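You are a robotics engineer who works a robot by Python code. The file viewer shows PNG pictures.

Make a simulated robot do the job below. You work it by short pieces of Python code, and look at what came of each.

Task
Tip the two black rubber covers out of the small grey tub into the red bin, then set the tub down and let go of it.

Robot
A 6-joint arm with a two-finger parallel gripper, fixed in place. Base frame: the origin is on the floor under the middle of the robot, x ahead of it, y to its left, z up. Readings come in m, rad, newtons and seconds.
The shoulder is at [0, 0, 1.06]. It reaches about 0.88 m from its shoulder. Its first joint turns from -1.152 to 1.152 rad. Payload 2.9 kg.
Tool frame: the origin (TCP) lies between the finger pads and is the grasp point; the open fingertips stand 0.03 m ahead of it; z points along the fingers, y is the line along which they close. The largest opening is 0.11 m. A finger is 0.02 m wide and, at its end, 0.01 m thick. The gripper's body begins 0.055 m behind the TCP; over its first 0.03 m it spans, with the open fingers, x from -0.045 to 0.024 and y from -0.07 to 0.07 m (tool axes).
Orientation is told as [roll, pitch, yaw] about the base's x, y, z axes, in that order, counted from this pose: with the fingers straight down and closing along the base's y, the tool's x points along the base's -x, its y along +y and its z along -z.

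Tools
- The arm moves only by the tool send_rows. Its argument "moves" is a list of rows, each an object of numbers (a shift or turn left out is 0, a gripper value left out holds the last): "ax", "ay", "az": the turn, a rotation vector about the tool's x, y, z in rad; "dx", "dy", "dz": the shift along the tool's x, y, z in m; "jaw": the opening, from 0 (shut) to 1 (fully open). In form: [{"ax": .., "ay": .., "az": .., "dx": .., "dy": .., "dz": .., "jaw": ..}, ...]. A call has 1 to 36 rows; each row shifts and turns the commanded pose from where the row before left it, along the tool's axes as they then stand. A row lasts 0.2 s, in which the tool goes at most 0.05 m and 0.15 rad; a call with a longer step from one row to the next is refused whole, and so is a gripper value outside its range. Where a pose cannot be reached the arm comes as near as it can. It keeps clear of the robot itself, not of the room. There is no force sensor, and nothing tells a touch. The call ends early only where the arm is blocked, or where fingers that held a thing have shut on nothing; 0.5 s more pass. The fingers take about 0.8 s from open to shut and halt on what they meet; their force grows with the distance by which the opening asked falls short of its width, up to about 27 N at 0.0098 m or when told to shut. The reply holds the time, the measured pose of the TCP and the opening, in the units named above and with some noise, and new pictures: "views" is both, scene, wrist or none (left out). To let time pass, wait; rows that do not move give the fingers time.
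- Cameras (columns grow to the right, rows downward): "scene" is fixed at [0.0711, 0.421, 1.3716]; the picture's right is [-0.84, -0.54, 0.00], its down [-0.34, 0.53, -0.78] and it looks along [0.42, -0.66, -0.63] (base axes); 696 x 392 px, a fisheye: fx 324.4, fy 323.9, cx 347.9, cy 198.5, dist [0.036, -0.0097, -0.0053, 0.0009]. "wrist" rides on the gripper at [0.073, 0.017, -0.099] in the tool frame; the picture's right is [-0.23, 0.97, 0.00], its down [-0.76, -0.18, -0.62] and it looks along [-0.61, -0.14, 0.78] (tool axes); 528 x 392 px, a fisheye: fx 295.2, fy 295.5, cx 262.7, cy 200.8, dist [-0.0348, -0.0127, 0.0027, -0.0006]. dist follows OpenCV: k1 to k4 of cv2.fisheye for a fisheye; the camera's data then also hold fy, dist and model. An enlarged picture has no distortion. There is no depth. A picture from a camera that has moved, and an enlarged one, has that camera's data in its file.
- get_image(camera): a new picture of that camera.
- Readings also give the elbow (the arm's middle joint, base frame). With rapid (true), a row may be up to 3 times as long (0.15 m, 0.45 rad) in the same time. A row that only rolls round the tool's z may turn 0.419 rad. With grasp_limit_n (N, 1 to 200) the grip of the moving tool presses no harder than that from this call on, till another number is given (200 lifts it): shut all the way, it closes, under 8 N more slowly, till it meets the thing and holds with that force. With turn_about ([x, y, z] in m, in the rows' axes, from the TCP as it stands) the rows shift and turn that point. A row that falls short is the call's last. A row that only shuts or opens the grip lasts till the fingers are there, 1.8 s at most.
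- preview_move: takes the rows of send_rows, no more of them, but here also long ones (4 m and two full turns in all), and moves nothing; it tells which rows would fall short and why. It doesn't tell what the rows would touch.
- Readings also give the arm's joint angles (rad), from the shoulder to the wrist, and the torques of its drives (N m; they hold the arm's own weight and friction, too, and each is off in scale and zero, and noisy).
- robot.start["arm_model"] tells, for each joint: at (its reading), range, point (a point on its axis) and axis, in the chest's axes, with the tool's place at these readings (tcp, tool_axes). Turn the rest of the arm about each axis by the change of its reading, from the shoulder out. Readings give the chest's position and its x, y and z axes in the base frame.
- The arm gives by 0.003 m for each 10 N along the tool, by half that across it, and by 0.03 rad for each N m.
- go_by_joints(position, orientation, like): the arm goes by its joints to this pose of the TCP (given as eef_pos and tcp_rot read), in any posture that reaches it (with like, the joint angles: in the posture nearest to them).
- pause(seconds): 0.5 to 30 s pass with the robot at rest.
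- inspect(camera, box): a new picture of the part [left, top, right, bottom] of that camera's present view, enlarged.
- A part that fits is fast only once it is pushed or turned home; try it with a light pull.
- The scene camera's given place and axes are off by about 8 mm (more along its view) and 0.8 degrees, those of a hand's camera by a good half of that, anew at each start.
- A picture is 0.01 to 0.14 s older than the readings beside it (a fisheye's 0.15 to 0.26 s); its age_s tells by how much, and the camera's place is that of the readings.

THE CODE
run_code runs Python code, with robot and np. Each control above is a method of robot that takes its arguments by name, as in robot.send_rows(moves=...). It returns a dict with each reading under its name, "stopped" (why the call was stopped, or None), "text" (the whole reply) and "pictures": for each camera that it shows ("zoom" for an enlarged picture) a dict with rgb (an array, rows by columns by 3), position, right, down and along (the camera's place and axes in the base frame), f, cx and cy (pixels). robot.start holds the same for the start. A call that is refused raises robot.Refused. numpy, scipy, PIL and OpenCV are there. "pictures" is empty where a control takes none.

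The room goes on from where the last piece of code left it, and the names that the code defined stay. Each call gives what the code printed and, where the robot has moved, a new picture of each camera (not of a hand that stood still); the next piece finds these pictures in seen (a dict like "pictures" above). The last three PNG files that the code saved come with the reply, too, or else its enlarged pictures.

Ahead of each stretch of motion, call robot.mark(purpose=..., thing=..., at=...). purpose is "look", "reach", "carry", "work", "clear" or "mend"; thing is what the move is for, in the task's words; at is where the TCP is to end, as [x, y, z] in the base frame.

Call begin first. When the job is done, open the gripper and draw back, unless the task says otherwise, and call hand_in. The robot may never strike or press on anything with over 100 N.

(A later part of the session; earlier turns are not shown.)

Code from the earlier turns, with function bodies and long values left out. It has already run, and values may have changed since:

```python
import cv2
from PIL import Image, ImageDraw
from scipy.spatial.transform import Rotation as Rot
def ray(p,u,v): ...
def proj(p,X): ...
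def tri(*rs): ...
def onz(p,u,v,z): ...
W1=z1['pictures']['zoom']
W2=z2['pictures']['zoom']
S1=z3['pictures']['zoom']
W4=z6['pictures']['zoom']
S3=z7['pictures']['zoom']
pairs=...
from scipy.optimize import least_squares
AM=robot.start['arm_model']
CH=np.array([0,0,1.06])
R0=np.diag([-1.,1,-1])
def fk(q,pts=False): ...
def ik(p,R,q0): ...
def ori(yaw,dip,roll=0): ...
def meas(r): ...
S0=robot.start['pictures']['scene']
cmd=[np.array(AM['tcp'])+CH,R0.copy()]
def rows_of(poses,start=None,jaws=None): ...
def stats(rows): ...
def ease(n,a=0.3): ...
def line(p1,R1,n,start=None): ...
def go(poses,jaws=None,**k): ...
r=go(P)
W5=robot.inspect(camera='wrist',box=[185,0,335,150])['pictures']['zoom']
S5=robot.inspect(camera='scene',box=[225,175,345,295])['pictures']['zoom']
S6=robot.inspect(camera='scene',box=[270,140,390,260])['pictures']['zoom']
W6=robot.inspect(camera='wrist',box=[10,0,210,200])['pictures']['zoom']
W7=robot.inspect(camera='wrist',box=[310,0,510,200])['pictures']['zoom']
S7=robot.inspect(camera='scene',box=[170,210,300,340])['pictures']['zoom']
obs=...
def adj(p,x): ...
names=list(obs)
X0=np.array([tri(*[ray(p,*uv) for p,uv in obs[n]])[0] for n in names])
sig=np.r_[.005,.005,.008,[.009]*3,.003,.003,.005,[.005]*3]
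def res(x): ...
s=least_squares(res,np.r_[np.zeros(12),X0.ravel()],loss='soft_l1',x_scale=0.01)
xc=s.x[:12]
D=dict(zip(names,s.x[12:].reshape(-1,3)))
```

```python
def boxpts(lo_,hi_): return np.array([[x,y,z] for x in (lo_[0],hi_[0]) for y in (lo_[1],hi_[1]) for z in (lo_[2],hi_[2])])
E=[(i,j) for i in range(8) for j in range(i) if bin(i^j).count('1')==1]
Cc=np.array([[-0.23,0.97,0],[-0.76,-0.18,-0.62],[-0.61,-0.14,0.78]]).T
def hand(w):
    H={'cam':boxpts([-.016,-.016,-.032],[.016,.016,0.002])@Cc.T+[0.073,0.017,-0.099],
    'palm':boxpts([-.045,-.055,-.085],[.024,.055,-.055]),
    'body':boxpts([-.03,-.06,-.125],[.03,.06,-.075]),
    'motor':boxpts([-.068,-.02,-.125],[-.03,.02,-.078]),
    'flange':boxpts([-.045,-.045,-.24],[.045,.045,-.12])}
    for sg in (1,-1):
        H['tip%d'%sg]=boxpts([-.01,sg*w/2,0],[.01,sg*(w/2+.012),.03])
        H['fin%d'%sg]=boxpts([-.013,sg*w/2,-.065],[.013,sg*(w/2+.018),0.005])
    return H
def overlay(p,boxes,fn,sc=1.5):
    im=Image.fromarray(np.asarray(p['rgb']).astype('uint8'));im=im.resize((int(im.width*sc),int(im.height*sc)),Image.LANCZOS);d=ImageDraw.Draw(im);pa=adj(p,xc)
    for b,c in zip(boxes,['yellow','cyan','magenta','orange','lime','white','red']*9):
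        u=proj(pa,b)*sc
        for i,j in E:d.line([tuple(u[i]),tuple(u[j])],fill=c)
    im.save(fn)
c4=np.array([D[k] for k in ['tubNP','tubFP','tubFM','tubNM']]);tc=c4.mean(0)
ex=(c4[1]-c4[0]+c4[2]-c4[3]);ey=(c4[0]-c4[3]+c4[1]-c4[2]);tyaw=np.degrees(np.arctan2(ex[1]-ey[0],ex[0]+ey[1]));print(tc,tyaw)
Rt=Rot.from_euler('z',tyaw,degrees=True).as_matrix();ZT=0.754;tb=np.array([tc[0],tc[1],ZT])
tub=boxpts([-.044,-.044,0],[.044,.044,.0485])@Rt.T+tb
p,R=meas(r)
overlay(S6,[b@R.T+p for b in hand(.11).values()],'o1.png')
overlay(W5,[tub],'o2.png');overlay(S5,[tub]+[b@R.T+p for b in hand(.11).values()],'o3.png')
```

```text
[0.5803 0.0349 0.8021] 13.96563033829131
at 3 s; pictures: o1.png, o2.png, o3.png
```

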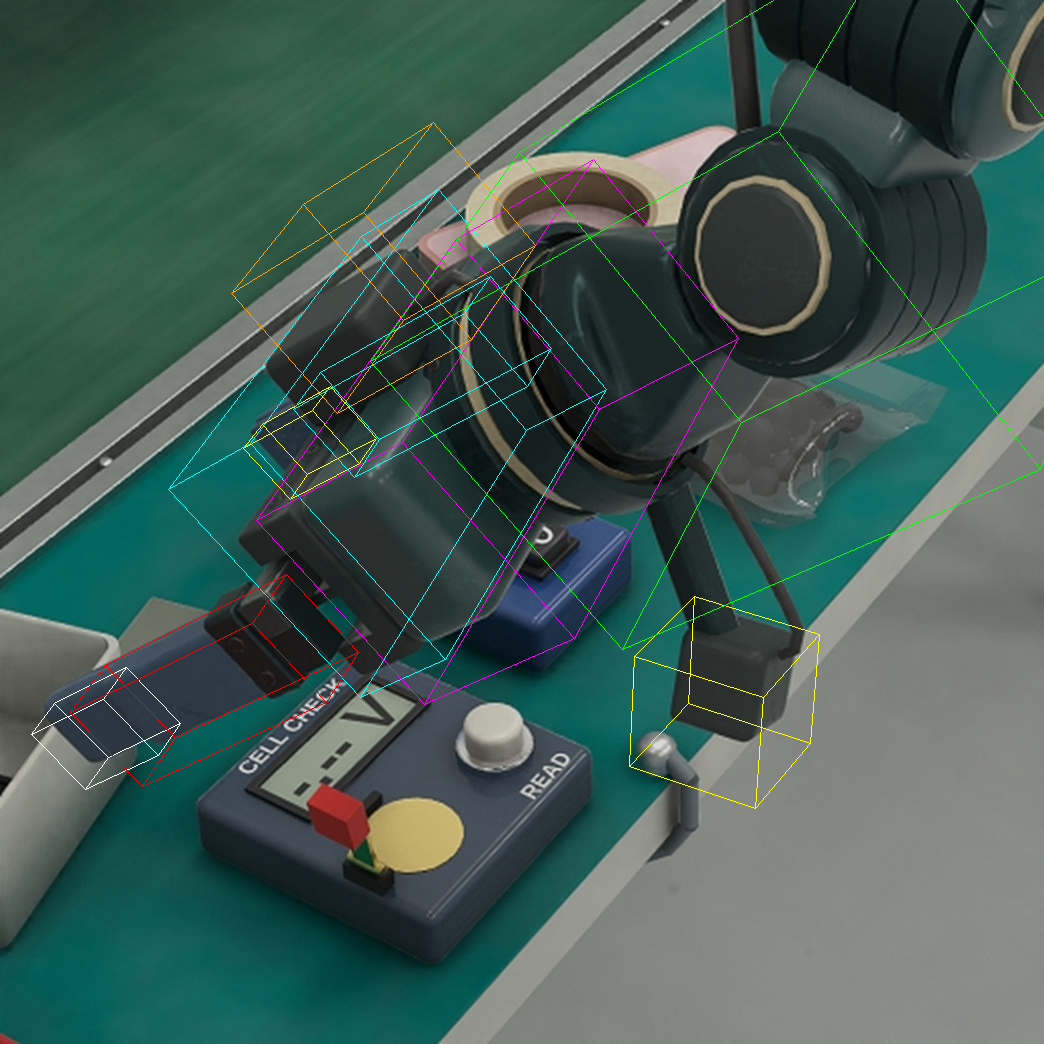

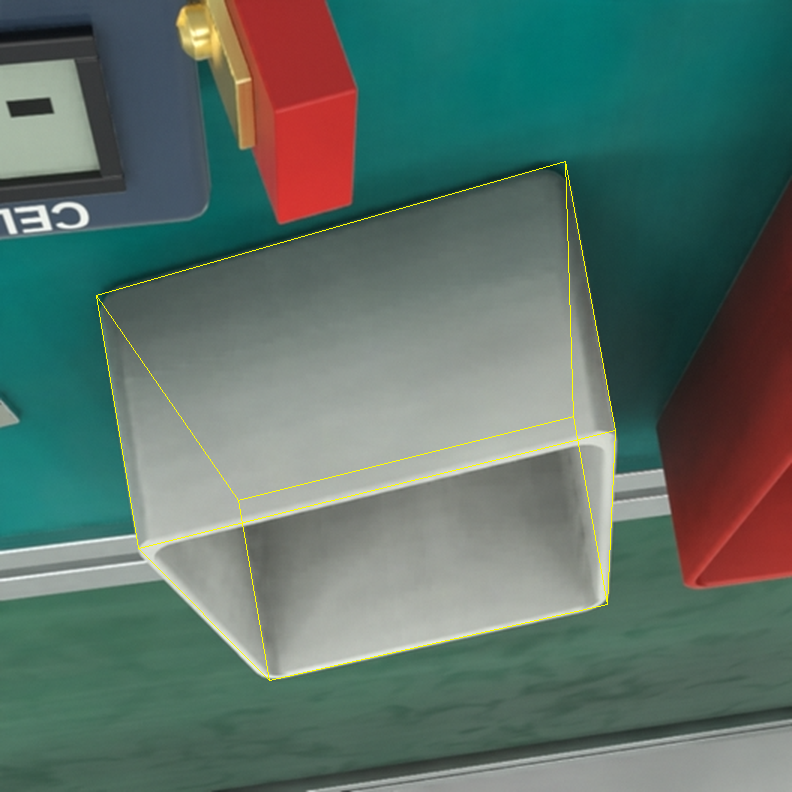

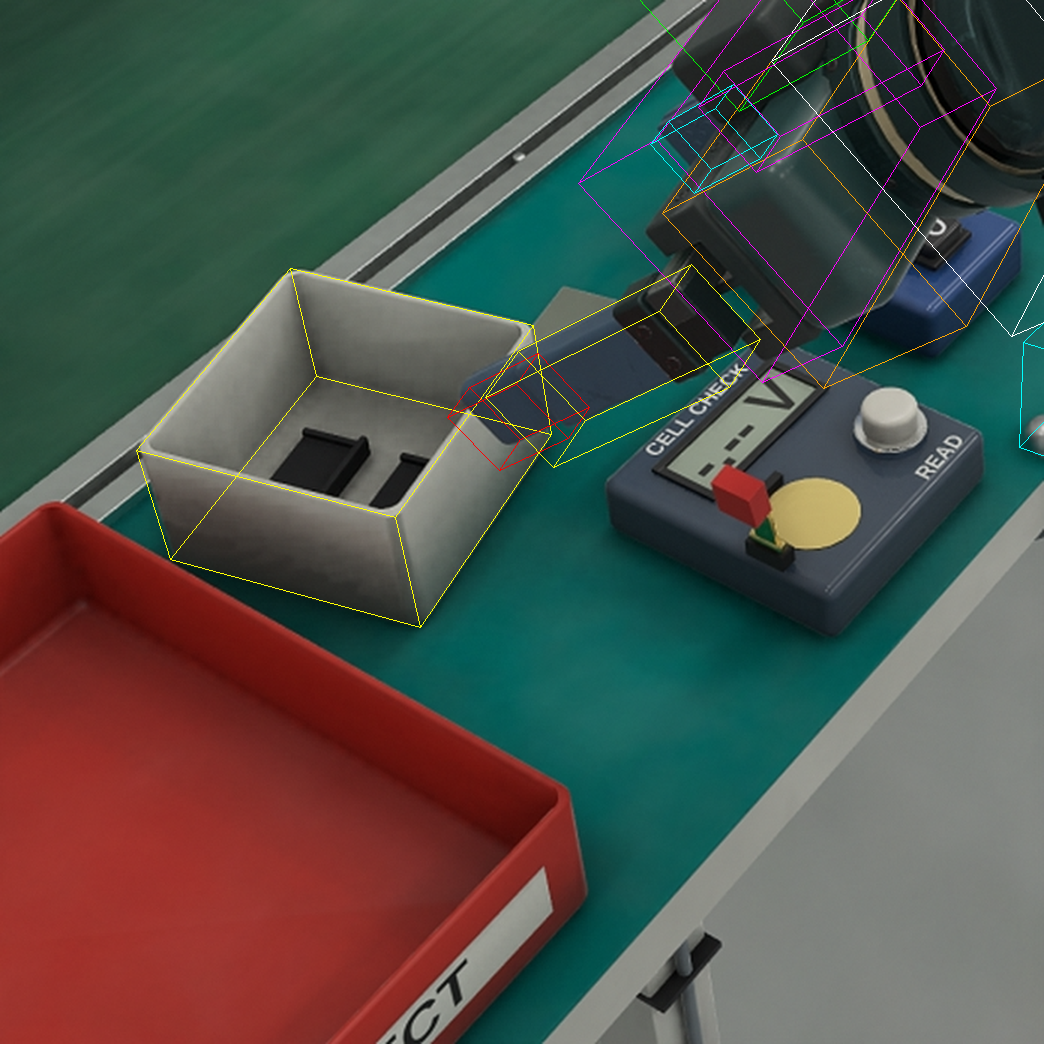

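```python
def hand(w):
    H={'cam':boxpts([-.014,-.014,-.028],[.014,.014,0.002])@Cc.T+[0.073,0.017,-0.099],
    'stalk':boxpts([.03,0,-.145],[.088,.035,-.105]),
    'body':boxpts([-.024,-.058,-.105],[.024,.058,-.055]),
    'motor':boxpts([-.046,-.02,-.105],[-.02,.02,-.06]),
    'flange':boxpts([-.037,-.037,-.24],[.037,.037,-.1])}
    for sg in (1,-1):
        H['tip%d'%sg]=boxpts([-.01,sg*w/2,0],[.01,sg*(w/2+.012),.03])
        H['fin%d'%sg]=boxpts([-.012,sg*w/2,-.06],[.012,sg*(w/2+.016),0.008])
    return H
g=np.linspace(0,1,9);G=np.array([[a,b,c] for a in g for b in g for c in g if {a,b,c}&{0,1}])
def samp(b): return b[0]+G@np.array([b[4]-b[0],b[2]-b[0],b[1]-b[0]])
def sdbox(X,lo_,hi_):
    q=np.maximum(np.array(lo_)-X,X-np.array(hi_));return np.linalg.norm(np.maximum(q,0),axis=1)+np.minimum(q.max(1),0)
def walls(X,x0,x1,y0,y1,z0,z1,t):
    return np.min([sdbox(X,[x0,y0,z0],[x0+t,y1,z1]),sdbox(X,[x1-t,y0,z0],[x1,y1,z1]),sdbox(X,[x0,y0,z0],[x1,y0+t,z1]),sdbox(X,[x0,y1-t,z0],[x1,y1,z1])],0)
OB={'table':lambda X:sdbox(X,[.39,-1,.7],[1,1,ZT]),'bin':lambda X:walls(X,.419,.624,.112,.283,ZT,.798,.005),
'lever':lambda X:sdbox(X,[.432,0.0,ZT],[.451,.018,.819]),'meter':lambda X:sdbox(X,[.41,-.085,ZT],[.51,.012,.786]),
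'tub':lambda X:walls((X-tb)@Rt,-.044,.044,-.044,.044,0,.0485,.0025)}
def clear(poses,w,held=None):
    out={}
    H=hand(w)
    if held is not None:H['held']=held
    for i,(p,R) in enumerate(poses):
        for hn,b in H.items():
            X=samp(b)@R.T+p
            for on,f in OB.items():
                if held is not None and on=='tub':continue
                d=f(X).min()
                if d<out.get((hn,on),(0.03,))[0]:out[(hn,on)]=(round(float(d),4),i)
    return sorted(out.items(),key=lambda a:a[1])
def bez(C,s):
    C=[np.array(c,float) for c in C]
    while len(C)>1:C=[a+(b-a)*s for a,b in zip(C,C[1:])]
    return C[0]
AL=38;Rg=ori(tyaw,AL);pg=tb+Rt@np.array([0.0,0.0428,0.045])
C=[cmd[0],cmd[0]+[.035,.04,-.015],pg+Rt@[-.035,0,.045],pg+Rt@[-.017,0,.022],pg]
a=Rot.from_matrix(cmd[1].T@Rg).as_rotvec()
P=[(bez(C,s),cmd[1]@Rot.from_rotvec(a*min(1,s*1.5)).as_matrix()) for s in ease(12)]
print(pg,stats(rows_of(P)));print(np.array([p for p,_ in P]))
print(clear(P,0.02));print(clear(P[:6],0.11))
print('covers',[Rt.T@(onz(adj(S5,xc),*uv,ZT+.008)-tb) for uv in [(204,287),(244,292),(268,304)]],[Rt.T@(onz(adj(W2,xc),*uv,ZT+.008)-tb) for uv in [(248,256),(287,286),(330,265)]])
W8=robot.inspect(camera='wrist',box=[100,90,440,260])['pictures']['zoom']
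H=hand(.11);overlay(W8,[H[k]@R.T+p for k in ('tip1','tip-1')],'o1.png',2)
```

```text
[0.5699 0.0764 0.799 ] (12, np.float64(0.02079793667579329), np.float64(0.005705484312146671))
[[0.4666 0.0132 0.8928]
 [0.4757 0.0226 0.8882]
 [0.4888 0.0346 0.8801]
 [0.5031 0.0457 0.8697]
 [0.5164 0.0545 0.8587]
 [0.5285 0.0613 0.8474]
 [0.5394 0.0665 0.8363]
 [0.5489 0.0703 0.8256]
 [0.5573 0.073  0.8154]
 [0.5641 0.0749 0.8068]
 [0.5684 0.076  0.801 ]
 [0.5699 0.0764 0.799 ]]
[(('tip1', 'bin'), (0.0071, 11)), (('tip1', 'tub'), (0.0079, 7)), (('fin1', 'bin'), (0.008, 11)), (('fin1', 'tub'), (0.0086, 8)), (('tip-1', 'tub'), (0.0087, 11)), (('fin-1', 'tub'), (0.0087, 11)), (('body', 'bin'), (0.016, 11)), (('body', 'tub'), (0.0182, 11)), (('tip1', 'table'), (0.0187, 11)), (('tip-1', 'table'), (0.0187, 11)), (('stalk', 'lever'), (0.0232, 8)), (('cam', 'lever'), (0.0265, 9)), (('flange', 'lever'), (0.0272, 11))]
[(('tip-1', 'tub'), (0.0223, 5)), (('tip1', 'bin'), (0.023, 5))]
covers [array([ 0.0283, -0.0133,  0.008 ]), array([ 0.0079, -0.0163,  0.008 ]), array([-0.0072, -0.0127,  0.008 ])] [array([ 0.0087, -0.0161,  0.008 ]), array([ 0.0287, -0.013 ,  0.008 ]), array([0.0267, 0.0087, 0.008 ])]
at 3 s; pictures: o1.png
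```

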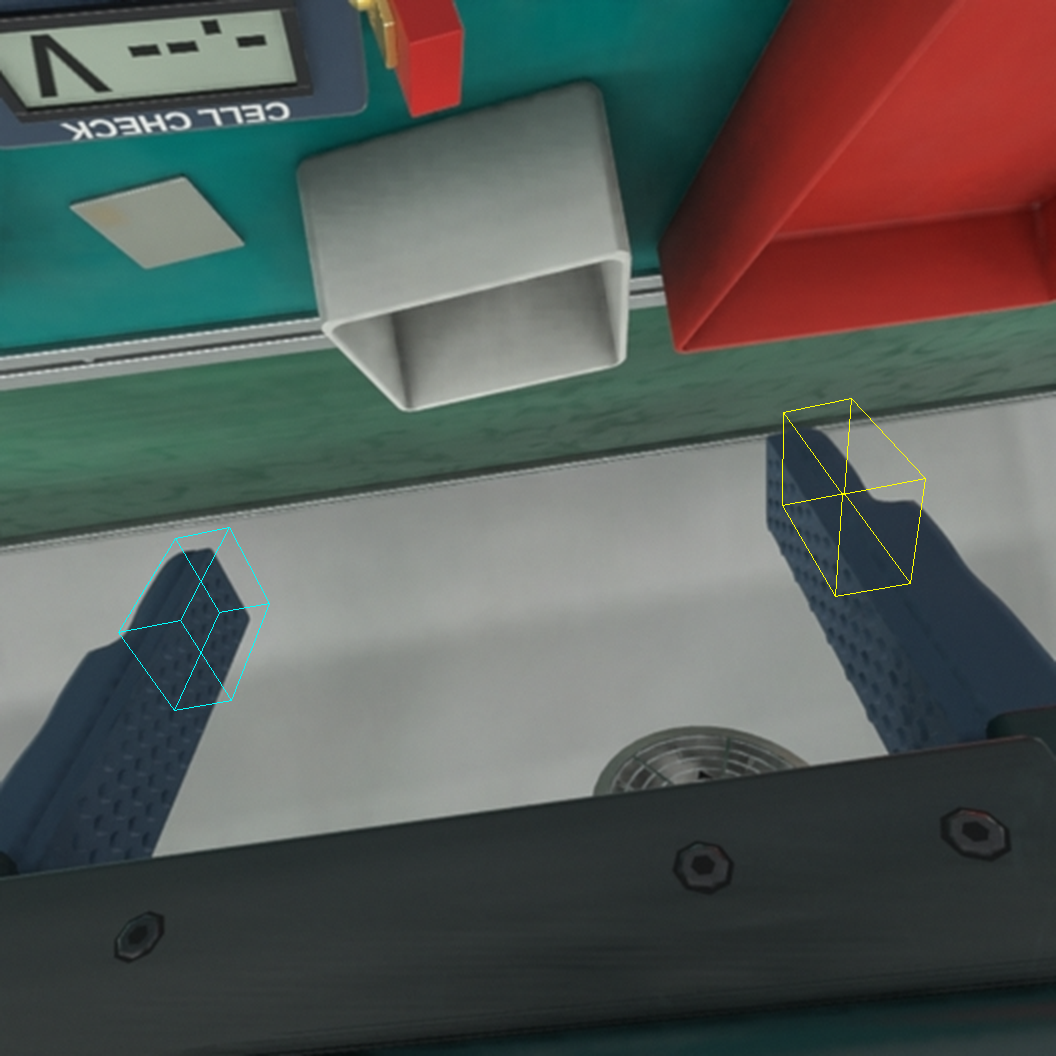

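```python
pA,RA=np.array(AM['tcp'])+CH,R0;pB,RB=meas(r)
tipobs=[(W8,pB,RB,(.01,.055),(383.5,218),1.5),(W8,pB,RB,(-.01,.055),(383.5,263),1.5),(W8,pB,RB,(.01,-.055),(106,274),1.5),(W8,pB,RB,(-.01,-.055),(125,309),1.5),
(S6,pB,RB,(-.01,.055),(38,460),3),(S6,pB,RB,(.01,.064),(60,509),3),(S1,pA,RA,(.01,.055),(254,556),4),(S1,pA,RA,(.01,-.055),(519,283),4)]
def res2(x):
    o=[res(x[:-1]),[(x[-1]-.03)/.002]]
    for pic,p_,R_,xy,uv,sg in tipobs:o.append((proj(adj(pic,x),p_+R_@[xy[0],xy[1],x[-1]])[0]-uv)/sg)
    return np.concatenate(o)
s2=least_squares(res2,np.r_[s.x,.03],loss='soft_l1',x_scale=0.01);xc=s2.x[:12]
print(xc,s2.x[-1],np.sqrt(np.mean(s2.fun**2)),s2.fun[-16:])
D2=dict(zip(names,s2.x[12:-1].reshape(-1,3)))
for n in names[:12]+['tab2']:print(n,D2[n],D2[n]-D[n])
```

```text
[ 0.0007  0.0023  0.0091 -0.0174  0.0069  0.0053  0.0026 -0.0054 -0.0045
  0.0001  0.0017 -0.0044] 0.029216240750327773 0.5182719888589976 [-0.2351 -0.4042 -0.1251 -0.1025  0.4179 -0.4274  1.5198  0.9306  0.5675
 -0.8222  1.3273  0.1899  0.6686 -0.4724 -0.6716  0.769 ]
tubNP [0.5282 0.07   0.7995] [-0.0009  0.0035 -0.0028]
tubFP [0.6101 0.0901 0.7996] [-0.0007  0.0037 -0.0029]
tubFM [0.6314 0.0074 0.7989] [-0.0005  0.0036 -0.0028]
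tubNM [ 0.5484 -0.0136  0.7994] [-0.0009  0.0036 -0.0027]
tubbNP [0.5279 0.0698 0.7513] [-0.0008  0.0035 -0.0029]
tubbFP [0.6098 0.0914 0.7509] [-0.0007  0.0037 -0.0028]
binNM [0.4212 0.1174 0.7941] [-0.0011  0.0031 -0.0028]
binNP [0.4203 0.2831 0.7945] [-0.0016  0.0032 -0.0028]
binFP [0.6201 0.2831 0.7947] [-0.0008  0.0039 -0.0029]
binFM [0.6214 0.1176 0.7942] [-0.0007  0.0037 -0.0028]
binbNM [0.4199 0.119  0.7507] [-0.001   0.0032 -0.0029]
binbNP [0.4213 0.2844 0.751 ] [-0.0015  0.0035 -0.0028]
tab2 [0.4464 0.0191 0.8142] [-0.0014  0.0035 -0.0024]
at 3 s; pictures: none, as the robot has not moved
```

```python
sh=np.array([-.0008,.0035,-.0028]);ZT=0.7512;tb=tb+sh
OB={'table':lambda X:sdbox(X,[.39,-1,.7],[1,1,ZT]),'bin':lambda X:walls(X,.418,.623,.1155,.2865,ZT,.7955,.005),
'lever':lambda X:sdbox(X,[.431,0.003,ZT],[.450,.0215,.8165]),'meter':lambda X:sdbox(X,[.41,-.082,ZT],[.51,.0155,.784]),
'tub':lambda X:walls((X-tb)@Rt,-.044,.044,-.044,.044,0,.0485,.0025)}
pg=tb+Rt@np.array([0.0,0.0425,0.045])
C=[cmd[0],cmd[0]+[.035,.04,-.015],pg+Rt@[-.035,0,.05],pg+Rt@[-.017,0,.022],pg]
P=[(bez(C,s_),cmd[1]@Rot.from_rotvec(a*min(1,s_*1.5)).as_matrix()) for s_ in ease(11)]
print(pg,clear(P,0.02)[:4])
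robot.mark(purpose='reach',thing='small grey tub',at=pg.tolist())
r=go(P,jaws=[0.185]+[None]*10)
W9=robot.inspect(camera='wrist',box=[120,60,380,320])['pictures']['zoom']
S9=robot.inspect(camera='scene',box=[225,175,345,295])['pictures']['zoom']
```

```text
[0.5692 0.0796 0.7962] [(('tip1', 'tub'), (0.0073, 6)), (('tip1', 'bin'), (0.0074, 10)), (('fin1', 'tub'), (0.0083, 7)), (('fin1', 'bin'), (0.0083, 10))]
time: 5.7
eef_pos: [0.5703, 0.0806, 0.7966]
tcp_rot: [0.003, -0.91, 0.241]
width: 0.0206
joint angles: [-0.075, 1.04, 0.0, 1.915, -0.178, -0.709, -0.22]
joint torques: [1.09, -21.18, -2.09, -3.69, -0.49, -0.78, -0.11]
elbow: [0.3332, 0.0263, 1.2214]
joints allow a turn about the tool's z of: [3.142, -2.793]
chest position: [-0.0002, 0.0003, 1.0605]
chest axes: [[1.0, 0.0, 0.0], [0.0, 1.0, 0.0], [0.0, 0.0, 1.0]]
stopped None err [0.0011 0.001  0.0004] [ 0.0024 -0.0019 -0.0004]
at 6 s; pictures: scene, wrist, 022_zoom.png, 023_zoom.png
```

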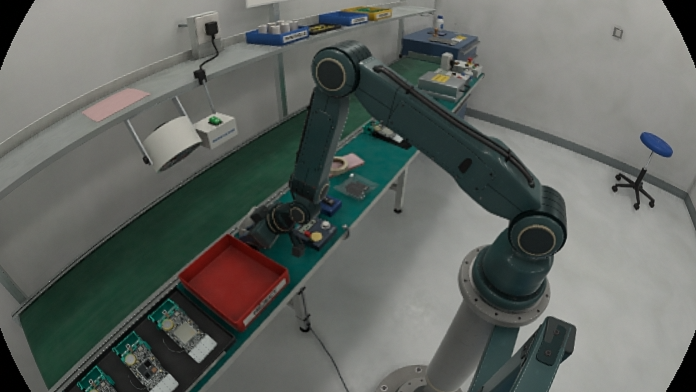

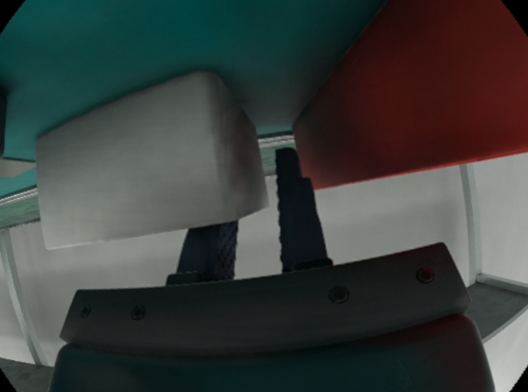

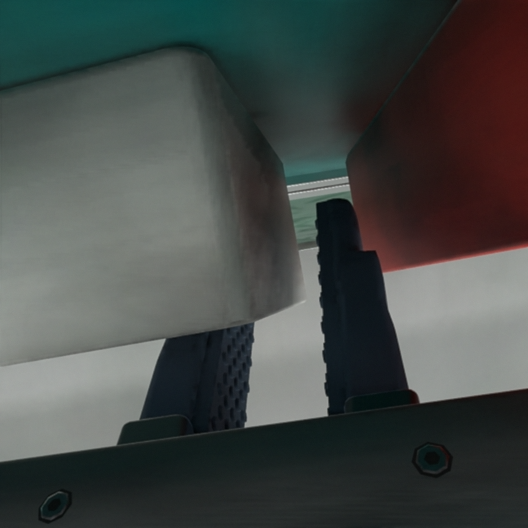

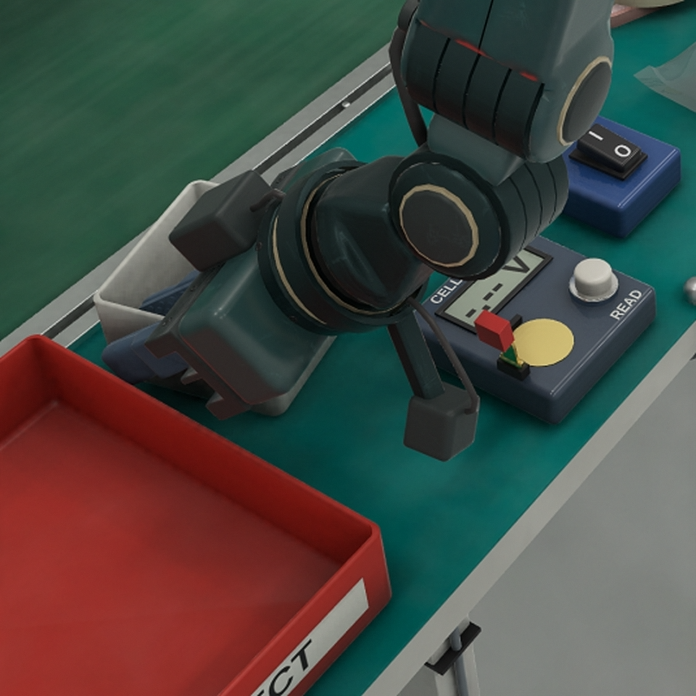

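```python
r=go([(cmd[0],cmd[1])],jaws=[0.0])
W10=robot.inspect(camera='wrist',box=[120,60,380,320])['pictures']['zoom']
S10=robot.inspect(camera='scene',box=[225,175,345,295])['pictures']['zoom']
```

```text
time: 6.5
eef_pos: [0.5703, 0.0806, 0.7966]
tcp_rot: [0.003, -0.91, 0.242]
width: 0.0022
joint angles: [-0.075, 1.04, 0.0, 1.915, -0.178, -0.707, -0.22]
joint torques: [1.04, -21.95, -2.12, -3.45, -0.34, -0.86, -0.03]
elbow: [0.3332, 0.0263, 1.2214]
joints allow a turn about the tool's z of: [3.142, -2.793]
chest position: [-0.0002, 0.0003, 1.0605]
chest axes: [[1.0, 0.0, 0.0], [0.0, 1.0, 0.0], [0.0, 0.0, 1.0]]
stopped None err [0.0011 0.001  0.0004] [ 0.0024 -0.0019  0.0006]
at 6 s; pictures: scene, wrist, 026_zoom.png, 027_zoom.png
```

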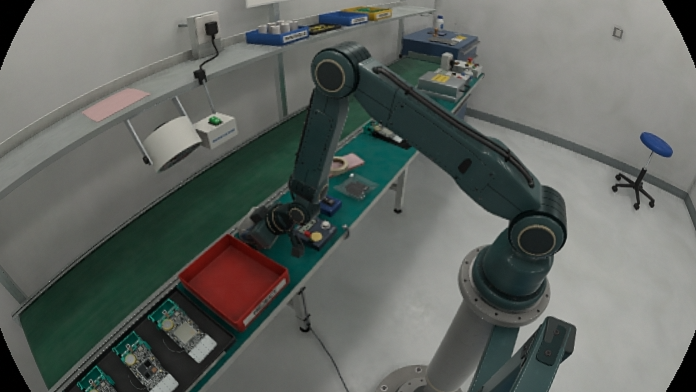

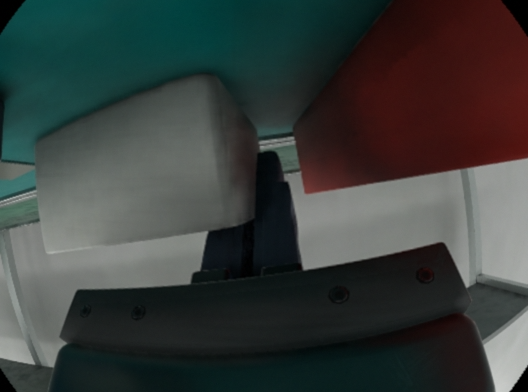

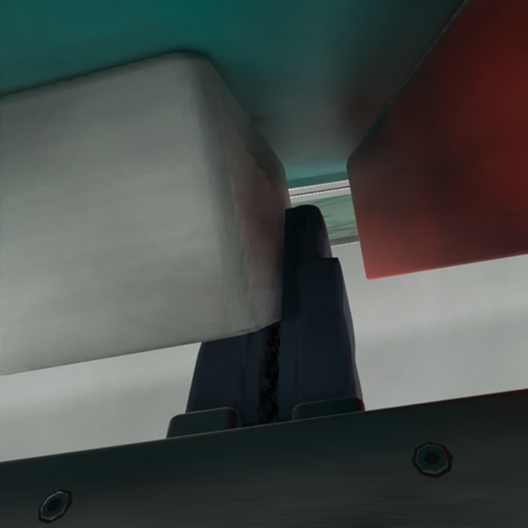

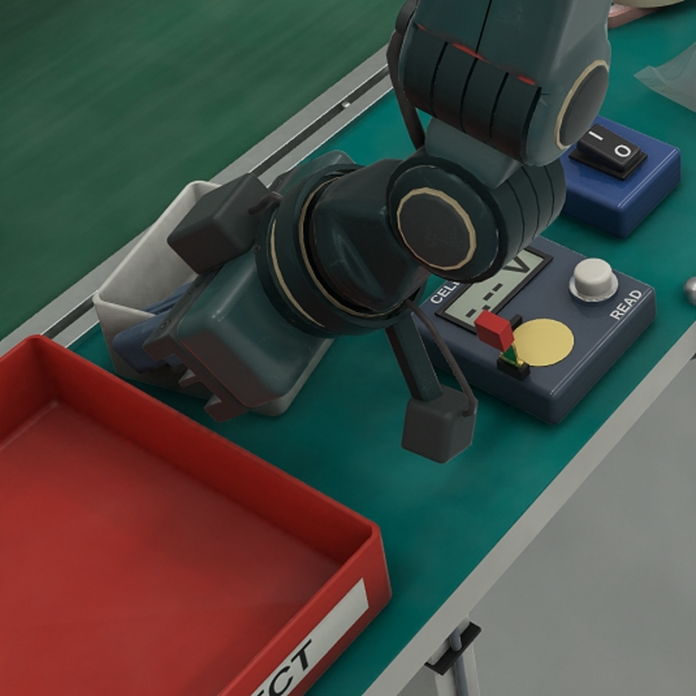

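```python
pG,RG=cmd[0].copy(),cmd[1].copy()
tub=boxpts([-.044,-.044,0],[.044,.044,.0485])@Rt.T+tb
held=(tub-pG)@RG;uT=RG.T@[0,0,1.]
lipC=RG.T@(tb+Rt@[.042,-.042,.0485]-pG);lipS=RG.T@(tb+Rt@[0,-.042,.0485]-pG);lipF=RG.T@(tb+Rt@[.042,0,.0485]-pG)
az=lambda p:np.degrees(np.arctan2(p[1],p[0]))
sm=lambda x:(lambda t:t*t*(3-2*t))(np.clip(x,0,1))
pC=np.array([0.53,0.205,0.905])
def carry(s_):
    p=bez([pG,pG+[0,0,.06],pG+[0,-.005,.105],pC+[.015,-.06,0],pC],s_);w=sm((s_-.25)/.75);w2=np.clip((s_-.45)/.55,0,1)**2
    return p,ori(tyaw+(az(pC)-tyaw)*w,AL+(31-AL)*w2,28*w2)
pE=np.array([0.54,0.155,0.882])
def pour(s_):
    p=bez([pC,[0.528,0.215,0.925],[0.528,0.21,0.925],pE],s_)
    return p,ori(az(p),31+(7-31)*s_,28+(162-28)*s_)
PC=[carry(x) for x in ease(11)];PP=[pour(x) for x in ease(21,0.2)]
print(stats(rows_of(PC)),stats(rows_of(PP,start=PC[-1])))
q=r['joint angles']
for p,R in PC+PP:
    q,e=ik(p,R,q);print(p,'tilt %.0f'%np.degrees(np.arccos((R@uT)[2])),'C',p+R@lipC,'S',p+R@lipS,'F',p+R@lipF,q[4:],round(e,4))
print(clear(PC[2:],0.002,held));print(clear(PP,0.002,held))
print(robot.preview_move(moves=rows_of(PC+PP))['text'])
```

```text
(11, np.float64(0.02647784004028858), np.float64(0.13189109075621125)) (21, np.float64(0.009098911532321952), np.float64(0.13488288514494345))
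code18:20: RuntimeWarning: invalid value encountered in arccos
  q,e=ik(p,R,q);print(p,'tilt %.0f'%np.degrees(np.arccos((R@uT)[2])),'C',p+R@lipC,'S',p+R@lipS,'F',p+R@lipF,q[4:],round(e,4))
[0.5692 0.0796 0.8027] tilt nan C [0.6303 0.0077 0.8062] S [ 0.5896 -0.0024  0.8062] F [0.6202 0.0485 0.8062] [-0.1745 -0.6981 -0.2179] 0.0
[0.5691 0.0796 0.8199] tilt nan C [0.6302 0.0077 0.8234] S [ 0.5895 -0.0024  0.8234] F [0.6201 0.0485 0.8234] [-0.1701 -0.6723 -0.2111] 0.0
[0.5684 0.0809 0.8419] tilt nan C [0.6296 0.0091 0.8454] S [ 0.5888 -0.0011  0.8454] F [0.6194 0.0498 0.8454] [-0.1611 -0.6377 -0.1981] 0.0
[0.5665 0.0857 0.862 ] tilt nan C [0.6279 0.0141 0.8655] S [0.5872 0.0038 0.8655] F [0.6176 0.0548 0.8655] [-0.1493 -0.6055 -0.1818] 0.0
[0.563  0.0952 0.8781] tilt 0 C [0.6256 0.0246 0.8816] S [0.5851 0.0136 0.8816] F [0.6147 0.0651 0.8816] [-0.1458 -0.5789 -0.1759] 0.0
[0.558 0.11  0.89 ] tilt 1 C [0.6216 0.0402 0.8925] S [0.5812 0.0287 0.8923] F [0.61   0.0806 0.8931] [-0.1433 -0.5678 -0.1526] 0.0
[0.5515 0.1301 0.8981] tilt 4 C [0.6144 0.0597 0.8969] S [0.574  0.0486 0.8961] F [0.6033 0.1001 0.8996] [-0.1354 -0.5829 -0.079 ] 0.0
[0.5439 0.1546 0.9027] tilt 9 C [0.6044 0.0824 0.895 ] S [0.5635 0.0728 0.8934] F [0.5946 0.1228 0.9013] [-0.1133 -0.6225  0.0545] 0.0
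[0.5366 0.1799 0.9046] tilt 16 C [0.5926 0.1058 0.8879] S [0.5513 0.0988 0.8856] F [0.5853 0.1456 0.899 ] [-0.071  -0.6778  0.2417] 0.0
[0.5317 0.1984 0.905 ] tilt 22 C [0.5832 0.1233 0.88  ] S [0.5415 0.119  0.8775] F [0.5783 0.1621 0.8953] [-0.0223 -0.7244  0.4164] 0.0
[0.53  0.205 0.905] tilt 24 C [0.5796 0.1298 0.8767] S [0.5378 0.1266 0.8742] F [0.5757 0.168  0.8936] [ 0.0002 -0.742   0.489 ] 0.0
[0.5299 0.2053 0.9056] tilt 25 C [0.5785 0.1301 0.8756] S [0.5367 0.1275 0.8731] F [0.5751 0.168  0.8933] [ 0.0002 -0.7476  0.5131] 0.0
[0.5298 0.2061 0.9073] tilt 29 C [0.5755 0.1313 0.8723] S [0.5336 0.1302 0.8702] F [0.5736 0.1682 0.8923] [ 0.0002 -0.7639  0.5824] 0.0
[0.5295 0.2072 0.9096] tilt 34 C [0.571  0.1338 0.8671] S [0.529  0.135  0.8657] F [0.5712 0.1687 0.8904] [ 0.0002 -0.7891  0.6871] 0.0
[0.5293 0.2082 0.9121] tilt 40 C [0.5657 0.1377 0.8608] S [0.5238 0.1414 0.8605] F [0.5683 0.1698 0.8878] [ 0.0003 -0.8201  0.8128] 0.0
[0.5291 0.2089 0.9142] tilt 47 C [0.5604 0.1429 0.8543] S [0.5188 0.149  0.8554] F [0.5653 0.1714 0.8847] [ 0.0003 -0.8531  0.9429] 0.0
[0.529  0.2091 0.9159] tilt 53 C [0.5554 0.1491 0.8479] S [0.5143 0.1573 0.8507] F [0.5625 0.1735 0.8814] [ 0.0004 -0.8873  1.073 ] 0.0
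[0.529  0.209  0.9171] tilt 60 C [0.5508 0.1562 0.8419] S [0.5102 0.1661 0.8466] F [0.5598 0.176  0.8778] [ 0.0004 -0.9226  1.2032] 0.0
[0.5291 0.2083 0.9178] tilt 66 C [0.5465 0.1639 0.8363] S [0.5067 0.1752 0.8432] F [0.5574 0.1788 0.874 ] [ 0.0005 -0.959   1.3333] 0.0
[0.5293 0.2072 0.9179] tilt 73 C [0.5428 0.1722 0.8313] S [0.5038 0.1845 0.8405] F [0.5551 0.1818 0.8703] [ 0.0006 -0.9966  1.4635] 0.0
[0.5296 0.2054 0.9175] tilt 79 C [0.5397 0.1807 0.827 ] S [0.5015 0.1936 0.8386] F [0.5532 0.1849 0.8665] [ 0.0007 -1.0353  1.5937] 0.0
[0.53   0.2032 0.9166] tilt 85 C [0.5371 0.1893 0.8234] S [0.4998 0.2024 0.8376] F [0.5516 0.1881 0.8628] [ 0.0008 -1.0752  1.7239] 0.0
[0.5305 0.2002 0.915 ] tilt 92 C [0.5352 0.1978 0.8207] S [0.4988 0.2106 0.8373] F [0.5504 0.191  0.8593] [ 0.001  -1.1162  1.8542] 0.0
[0.5312 0.1967 0.9128] tilt 98 C [0.534  0.2059 0.8189] S [0.4985 0.218  0.8378] F [0.5496 0.1937 0.8559] [ 0.0012 -1.1582  1.9845] 0.0
[0.5321 0.1924 0.91  ] tilt 104 C [0.5335 0.2132 0.8179] S [0.4989 0.2243 0.8391] F [0.5492 0.1959 0.8528] [ 0.0015 -1.2012  2.115 ] 0.0
[0.5331 0.1874 0.9065] tilt 110 C [0.5337 0.2197 0.8178] S [0.5    0.2293 0.8409] F [0.5494 0.1974 0.8498] [ 0.002  -1.2449  2.2456] 0.0
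[0.5343 0.1816 0.9023] tilt 116 C [0.5347 0.2249 0.8184] S [0.5017 0.2327 0.8433] F [0.55   0.1982 0.847 ] [ 0.0029 -1.2893  2.3765] 0.0
[0.5357 0.1751 0.8974] tilt 121 C [0.5363 0.2288 0.8198] S [0.5041 0.2344 0.8461] F [0.5511 0.1981 0.8444] [ 0.0049 -1.3341  2.5086] 0.0
[0.5372 0.1679 0.892 ] tilt 126 C [0.5386 0.2308 0.8216] S [0.507  0.2342 0.8491] F [0.5526 0.1969 0.842 ] [ 0.0128 -1.3775  2.6423] 0.0
[0.5386 0.1614 0.8869] tilt 129 C [0.541  0.2312 0.8235] S [0.5098 0.2326 0.8516] F [0.5543 0.1949 0.84  ] [-0.0426 -1.4135  2.6911] 0.0
[0.5396 0.1567 0.8833] tilt 131 C [0.5429 0.2307 0.8248] S [0.5119 0.2307 0.8532] F [0.5556 0.1932 0.8386] [-0.0113 -1.4372  2.7919] 0.0
[0.54  0.155 0.882] tilt 132 C [0.5435 0.2304 0.8253] S [0.5126 0.2299 0.8537] F [0.5561 0.1925 0.8382] [-0.009  -1.4454  2.8184] 0.0
[(('held', 'bin'), (0.0225, 0)), (('tip1', 'bin'), (0.0268, 0))]
[]
every row is in reach
at 6 s; pictures: scene, wrist
```

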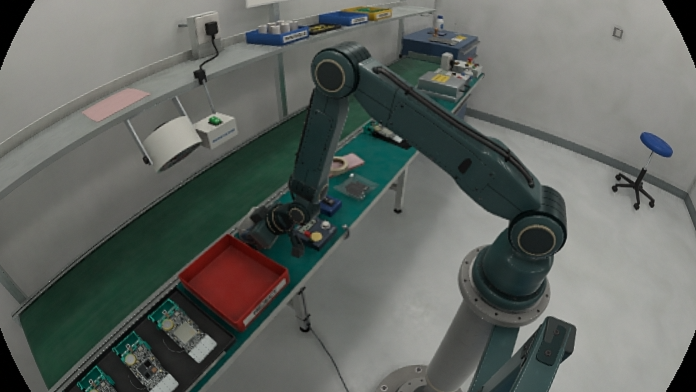

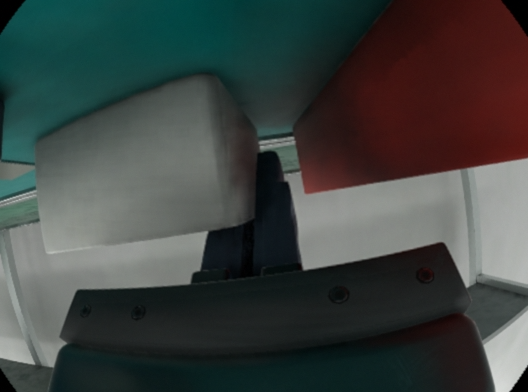

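```python
robot.mark(purpose='carry',thing='small grey tub',at=pC.tolist())
r=go(PC)
W11=robot.inspect(camera='wrist',box=[120,60,380,320])['pictures']['zoom']
S11=robot.inspect(camera='scene',box=[160,180,320,340])['pictures']['zoom']
```

```text
time: 9.0
eef_pos: [0.5303, 0.2054, 0.9042]
tcp_rot: [0.667, -0.857, -0.434]
width: 0.002
joint angles: [-0.37, 0.784, 0.0, 2.068, 0.0, -0.738, 0.492]
joint torques: [1.48, -19.76, -1.9, -4.23, -0.14, -1.13, -0.18]
elbow: [0.2601, 0.1026, 1.3009]
joints allow a turn about the tool's z of: [2.443, -3.491]
chest position: [-0.0002, 0.0003, 1.0605]
chest axes: [[1.0, 0.0, 0.0], [0.0, 1.0, 0.0], [0.0, 0.0, 1.0]]
stopped None err [ 0.0003  0.0004 -0.0008] [0.0028 0.0003 0.0011]
at 9 s; pictures: scene, wrist, 032_zoom.png, 033_zoom.png
```

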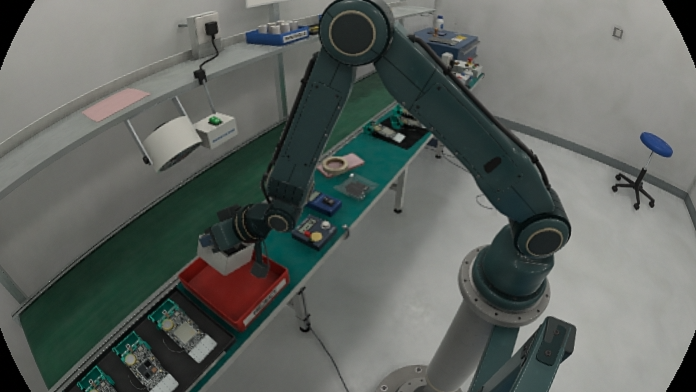

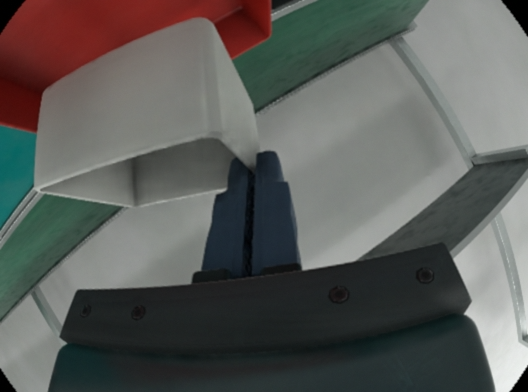

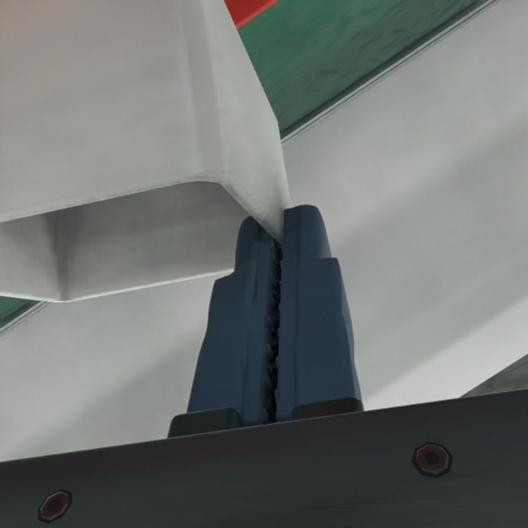

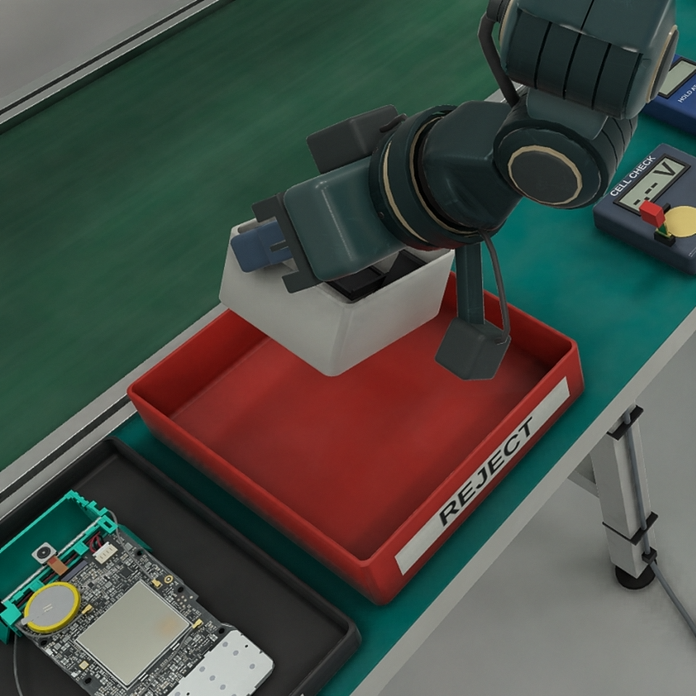

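```python
seen2=dict(seen)
z=robot.inspect(camera='wrist',box=[20,0,300,260]);W12=z['pictures']['zoom'];print(z['text'])
S12=robot.inspect(camera='scene',box=[190,205,270,285])['pictures']['zoom']
```

```text
0.74 times; it has an f, cx and cy of its own
at 9 s; pictures: 035_zoom.png, 036_zoom.png
```

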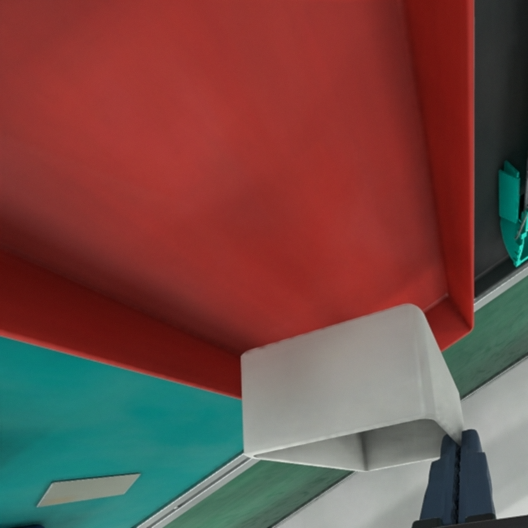

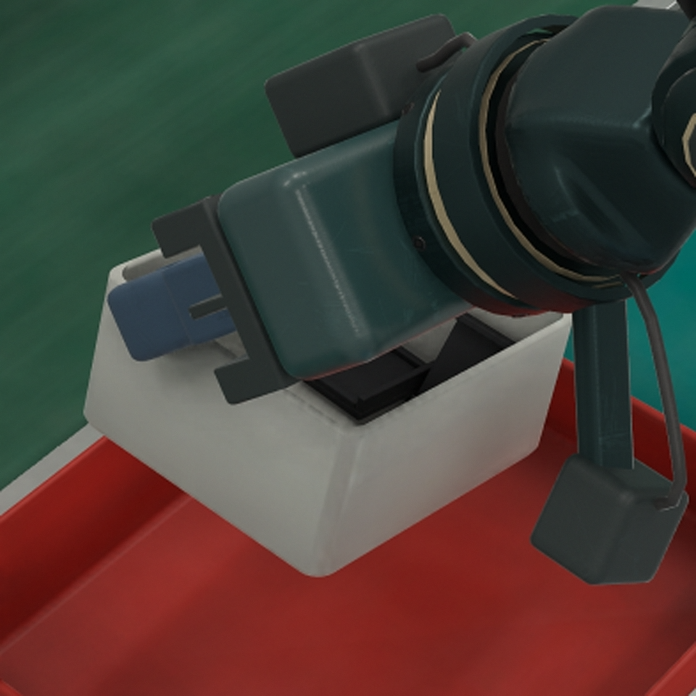

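```python
h=.0427
TP={'NP':[-h,h,.0485],'FP':[h,h,.0485],'FM':[h,-h,.0485],'NM':[-h,-h,.0485],'bNP':[-h,h,0],'bFP':[h,h,0],'bNM':[-h,-h,0],'bFM':[h,-h,0]}
R_tt0=RG.T@Rt;t_tt0=RG.T@(tb-pG)
def fit_tub(ob,pose,x0=np.zeros(6)):
    p_,R_=pose
    def f(x):
        Rr=Rot.from_rotvec(x[3:]).as_matrix()@R_tt0;t=t_tt0+x[:3]
        return np.concatenate([proj(adj(pic,xc),p_+R_@(t+Rr@TP[k]))[0]-uv for pic,k,uv in ob])
    s_=least_squares(f,x0,x_scale=.01);print('rot deg',np.degrees(s_.x[3:]),'shift',s_.x[:3],'res',np.round(s_.fun,1))
    return t_tt0+s_.x[:3],Rot.from_rotvec(s_.x[3:]).as_matrix()@R_tt0
t_tt,R_tt=fit_tub([(W12,'NP',(432,418)),(W12,'NM',(246,455)),(W12,'FM',(367,470)),(W12,'bNM',(242,353)),(W12,'bNP',(417,304)),(W11,'NP',(218,180)),(W11,'FM',(62,301)),(W11,'bFP',(278,122)),
(S12,'NP',(355,427)),(S12,'bNP',(318,577)),(S12,'bFP',(84,417)),(S12,'FP',(112,270)),(S12,'NM',(568,318)),(S12,'bNM',(538,450))],meas(r))
dR=R_tt@R_tt0.T;dt=t_tt-dR@t_tt0
A=(np.eye(3)-dR)[np.ix_([0,2],[0,2])];print('pivot in tool x,z',np.linalg.solve(A,dt[[0,2]]))
for c in ([.01,0,.03],[-.01,0,.03],[0,0,0],[.01,0,.015],[-.01,0,.015]):print(c,'in tub',R_tt.T@(np.array(c)-t_tt),R_tt0.T@(np.array(c)-t_tt0))
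p,R=meas(r);print('up',R@R_tt[:,2],'com',R@(t_tt+R_tt@[0,0,.016]));print({k:p+R@(t_tt+R_tt@v) for k,v in TP.items()})
```

```text
rot deg [-0.3232 -6.5023 -0.0143] shift [ 0.0137 -0.0007  0.0144] res [-1.6  3.4 -0.3  5.5 -1.3  2.2 -0.5  5.4 -2.9  3.2 -5.6  7.5  2.2  3.
 -4.5  2.7 -5.4  7.5 -4.8  4.3 -0.5  3.5  0.4  4.8  2.9  3.2 -5.   5. ]
pivot in tool x,z [-0.0825  0.1558]
[0.01, 0, 0.03] in tub [0.019  0.0432 0.0363] [0.0175 0.0425 0.0187]
[-0.01, 0, 0.03] in tub [0.033  0.0432 0.0506] [0.0298 0.0425 0.0344]
[0, 0, 0] in tub [0.0046 0.0434 0.0645] [-0.      0.0425  0.045 ]
[0.01, 0, 0.015] in tub [0.0083 0.0433 0.0468] [0.0057 0.0425 0.0279]
[-0.01, 0, 0.015] in tub [0.0223 0.0433 0.0611] [0.018  0.0425 0.0436]
up [-0.136  -0.4179  0.8982] com [ 0.0063 -0.0193 -0.062 ]
{'NP': array([0.4859, 0.2099, 0.8818]), 'FP': array([0.5701, 0.2127, 0.8959]), 'FM': array([0.5785, 0.1352, 0.8611]), 'NM': array([0.4943, 0.1323, 0.847 ]), 'bNP': array([0.4925, 0.2301, 0.8382]), 'bFP': array([0.5767, 0.233 , 0.8523]), 'bNM': array([0.5009, 0.1526, 0.8034]), 'bFM': array([0.5851, 0.1554, 0.8175])}
at 9 s; pictures: none, as the robot has not moved
```

```python
print(seen2['wrist']['age_s'],W11['age_s'],W12['age_s'])
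def flow(a_,b_,pts):
    ga,gb=[cv2.GaussianBlur(cv2.cvtColor(np.asarray(x['rgb']).astype('uint8'),cv2.COLOR_RGB2GRAY),(0,0),1.0) for x in (a_,b_)]
    p0=np.array(pts,np.float32).reshape(-1,1,2);p1,st,_=cv2.calcOpticalFlowPyrLK(ga,gb,p0,None,winSize=(25,25),maxLevel=2)
    return (p1-p0).reshape(-1,2).round(2).tolist()
for i in range(3):
    g_=robot.get_image(camera='wrist');print(g_['text'],g_.get('time'),g_['pictures']['wrist']['age_s'],flow(seen2['wrist'],g_['pictures']['wrist'],[(37,190),(205,19),(135,205),(42,92)]))
for uv in [(360,412),(425,368),(400,348),(460,318)]:
    o,d=ray(adj(S12,xc),*uv);o=R_tt.T@(R.T@(o-p)-t_tt);d=R_tt.T@R.T@d;print(o+d*(0.008-o[2])/d[2])
W13=robot.inspect(camera='wrist',box=[205,125,305,225])['pictures']['zoom']
W14=robot.inspect(camera='wrist',box=[195,190,305,300])['pictures']['zoom']
```

```text
0.2 0.2 0.2
taken None 0.2 [[0.49000000953674316, -0.44999998807907104], [0.2800000011920929, 1.3200000524520874], [0.2800000011920929, 2.9700000286102295], [0.3700000047683716, 0.5]]
taken None 0.2 [[0.20999999344348907, -0.20000000298023224], [0.10999999940395355, 0.5600000023841858], [0.17000000178813934, 0.800000011920929], [0.14000000059604645, 0.25]]
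taken None 0.2 [[0.20000000298023224, -0.1899999976158142], [0.10999999940395355, 0.49000000953674316], [0.15000000596046448, 0.699999988079071], [0.12999999523162842, 0.20999999344348907]]
[-0.005  -0.0093  0.008 ]
[-0.0011 -0.0393  0.008 ]
[ 0.0102 -0.0406  0.008 ]
[ 0.0106 -0.0665  0.008 ]
at 9 s; pictures: 040_zoom.png, 041_zoom.png
```

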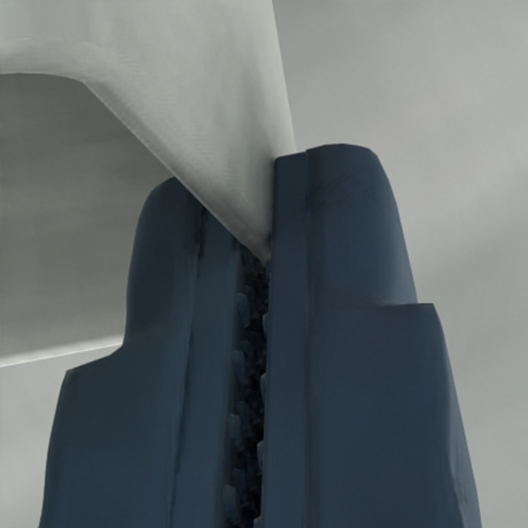

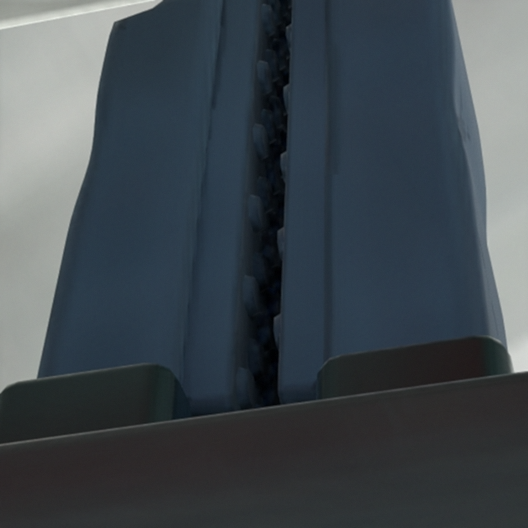

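```python
def set_held(t_tt,R_tt):
    global held,uT,lipC,lipS,lipF
    held=boxpts([-.044,-.044,0],[.044,.044,.0485])@R_tt.T+t_tt;uT=R_tt[:,2]
    lipC,lipS,lipF=[t_tt+R_tt@v for v in ([.042,-.042,.0485],[0,-.042,.0485],[.042,0,.0485])]
set_held(t_tt,R_tt)
pE=np.array([0.535,0.15,0.868])
def pour(s_):
    p=bez([pC,[0.522,0.205,0.93],[0.522,0.195,0.912],pE],s_)
    return p,ori(az(p),31+(-6-31)*s_,28+(160-28)*s_)
PP=[pour(x) for x in ease(19,0.15)];print(stats(rows_of(PP)))
q=r['joint angles']
for p,R in PP:
    q,e=ik(p,R,q);print(p,'tilt %.0f'%np.degrees(np.arccos((R@uT)[2])),'C',p+R@lipC,'S',p+R@lipS,'low %.3f'%(held@R.T+p)[:,2].min(),q[4:],round(e,4))
print(clear(PP,0.002,held))
print(robot.preview_move(moves=rows_of(PP))['text'])
```

```text
(19, np.float64(0.00978023521122755), np.float64(0.14205270263522682))
[0.5296 0.205  0.9062] tilt 28 C [0.5756 0.1358 0.861 ] S [0.5342 0.1354 0.8541] low 0.803 [ 0.0002 -0.7573  0.5259] 0.0
[0.5287 0.2049 0.909 ] tilt 33 C [0.5711 0.1379 0.8574] S [0.5297 0.1402 0.8508] low 0.802 [ 0.0002 -0.7994  0.6257] 0.0
[0.5275 0.2045 0.912 ] tilt 39 C [0.5655 0.142  0.8521] S [0.5243 0.1476 0.8464] low 0.802 [ 0.0003 -0.8567  0.759 ] 0.0
[0.5265 0.2039 0.9143] tilt 46 C [0.5604 0.1475 0.8464] S [0.5196 0.1561 0.842 ] low 0.802 [ 0.0003 -0.9165  0.8947] 0.0
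[0.5258 0.203  0.9157] tilt 53 C [0.5561 0.1541 0.8407] S [0.5157 0.1654 0.8379] low 0.804 [ 0.0004 -0.9776  1.0305] 0.0
[0.5251 0.2018 0.9163] tilt 60 C [0.5524 0.1617 0.8352] S [0.5127 0.1753 0.8344] low 0.808 [ 0.0005 -1.0399  1.1663] 0.0
[0.5247 0.2002 0.9162] tilt 67 C [0.5495 0.17   0.83  ] S [0.5105 0.1854 0.8316] low 0.809 [ 0.0007 -1.103   1.3022] 0.0
[0.5245 0.1982 0.9152] tilt 74 C [0.5473 0.1789 0.8255] S [0.509  0.1956 0.8296] low 0.810 [ 0.001  -1.1667  1.4381] 0.0
[0.5245 0.1958 0.9135] tilt 81 C [0.5458 0.188  0.8217] S [0.5082 0.2054 0.8286] low 0.812 [ 0.0015 -1.2308  1.5743] 0.0
[0.5248 0.1929 0.9111] tilt 88 C [0.545  0.1971 0.8188] S [0.5081 0.2146 0.8285] low 0.814 [ 0.0025 -1.295   1.711 ] 0.0
[0.5252 0.1895 0.9079] tilt 95 C [0.5449 0.2058 0.8169] S [0.5086 0.2229 0.8294] low 0.814 [ 0.0065 -1.3588  1.8507] 0.0
[0.5259 0.1857 0.9041] tilt 101 C [0.5453 0.214  0.816 ] S [0.5096 0.2301 0.8311] low 0.813 [-0.0157 -1.4219  1.9641] 0.0
[0.5268 0.1812 0.8996] tilt 108 C [0.5462 0.2211 0.8161] S [0.511  0.2357 0.8337] low 0.814 [-0.0039 -1.4839  2.1116] 0.0
[0.5279 0.1762 0.8945] tilt 115 C [0.5476 0.2271 0.8172] S [0.5127 0.2397 0.837 ] low 0.815 [-0.0023 -1.5444  2.2489] 0.0
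[0.5293 0.1707 0.8887] tilt 121 C [0.5493 0.2316 0.8192] S [0.5147 0.2418 0.8408] low 0.817 [-0.0017 -1.6031  2.3852] 0.0
[0.531  0.1644 0.8824] tilt 127 C [0.5513 0.2343 0.822 ] S [0.5169 0.2417 0.845 ] low 0.820 [-0.0014 -1.6595  2.5213] 0.0
[0.5328 0.1576 0.8756] tilt 133 C [0.5535 0.2351 0.8253] S [0.5192 0.2394 0.8492] low 0.823 [-0.0012 -1.7123  2.6546] 0.0
[0.5344 0.1521 0.8701] tilt 136 C [0.5552 0.2343 0.8281] S [0.5209 0.2362 0.8523] low 0.826 [-0.0011 -1.75    2.7546] 0.0
[0.535 0.15  0.868] tilt 138 C [0.5558 0.2337 0.8291] S [0.5216 0.2347 0.8535] low 0.827 [-0.001  -1.7635  2.7915] 0.0
[(('motor', 'bin'), (0.013, 18)), (('flange', 'bin'), (0.0131, 18)), (('body', 'bin'), (0.0196, 18))]
every row is in reach
at 9 s; pictures: scene, wrist
```

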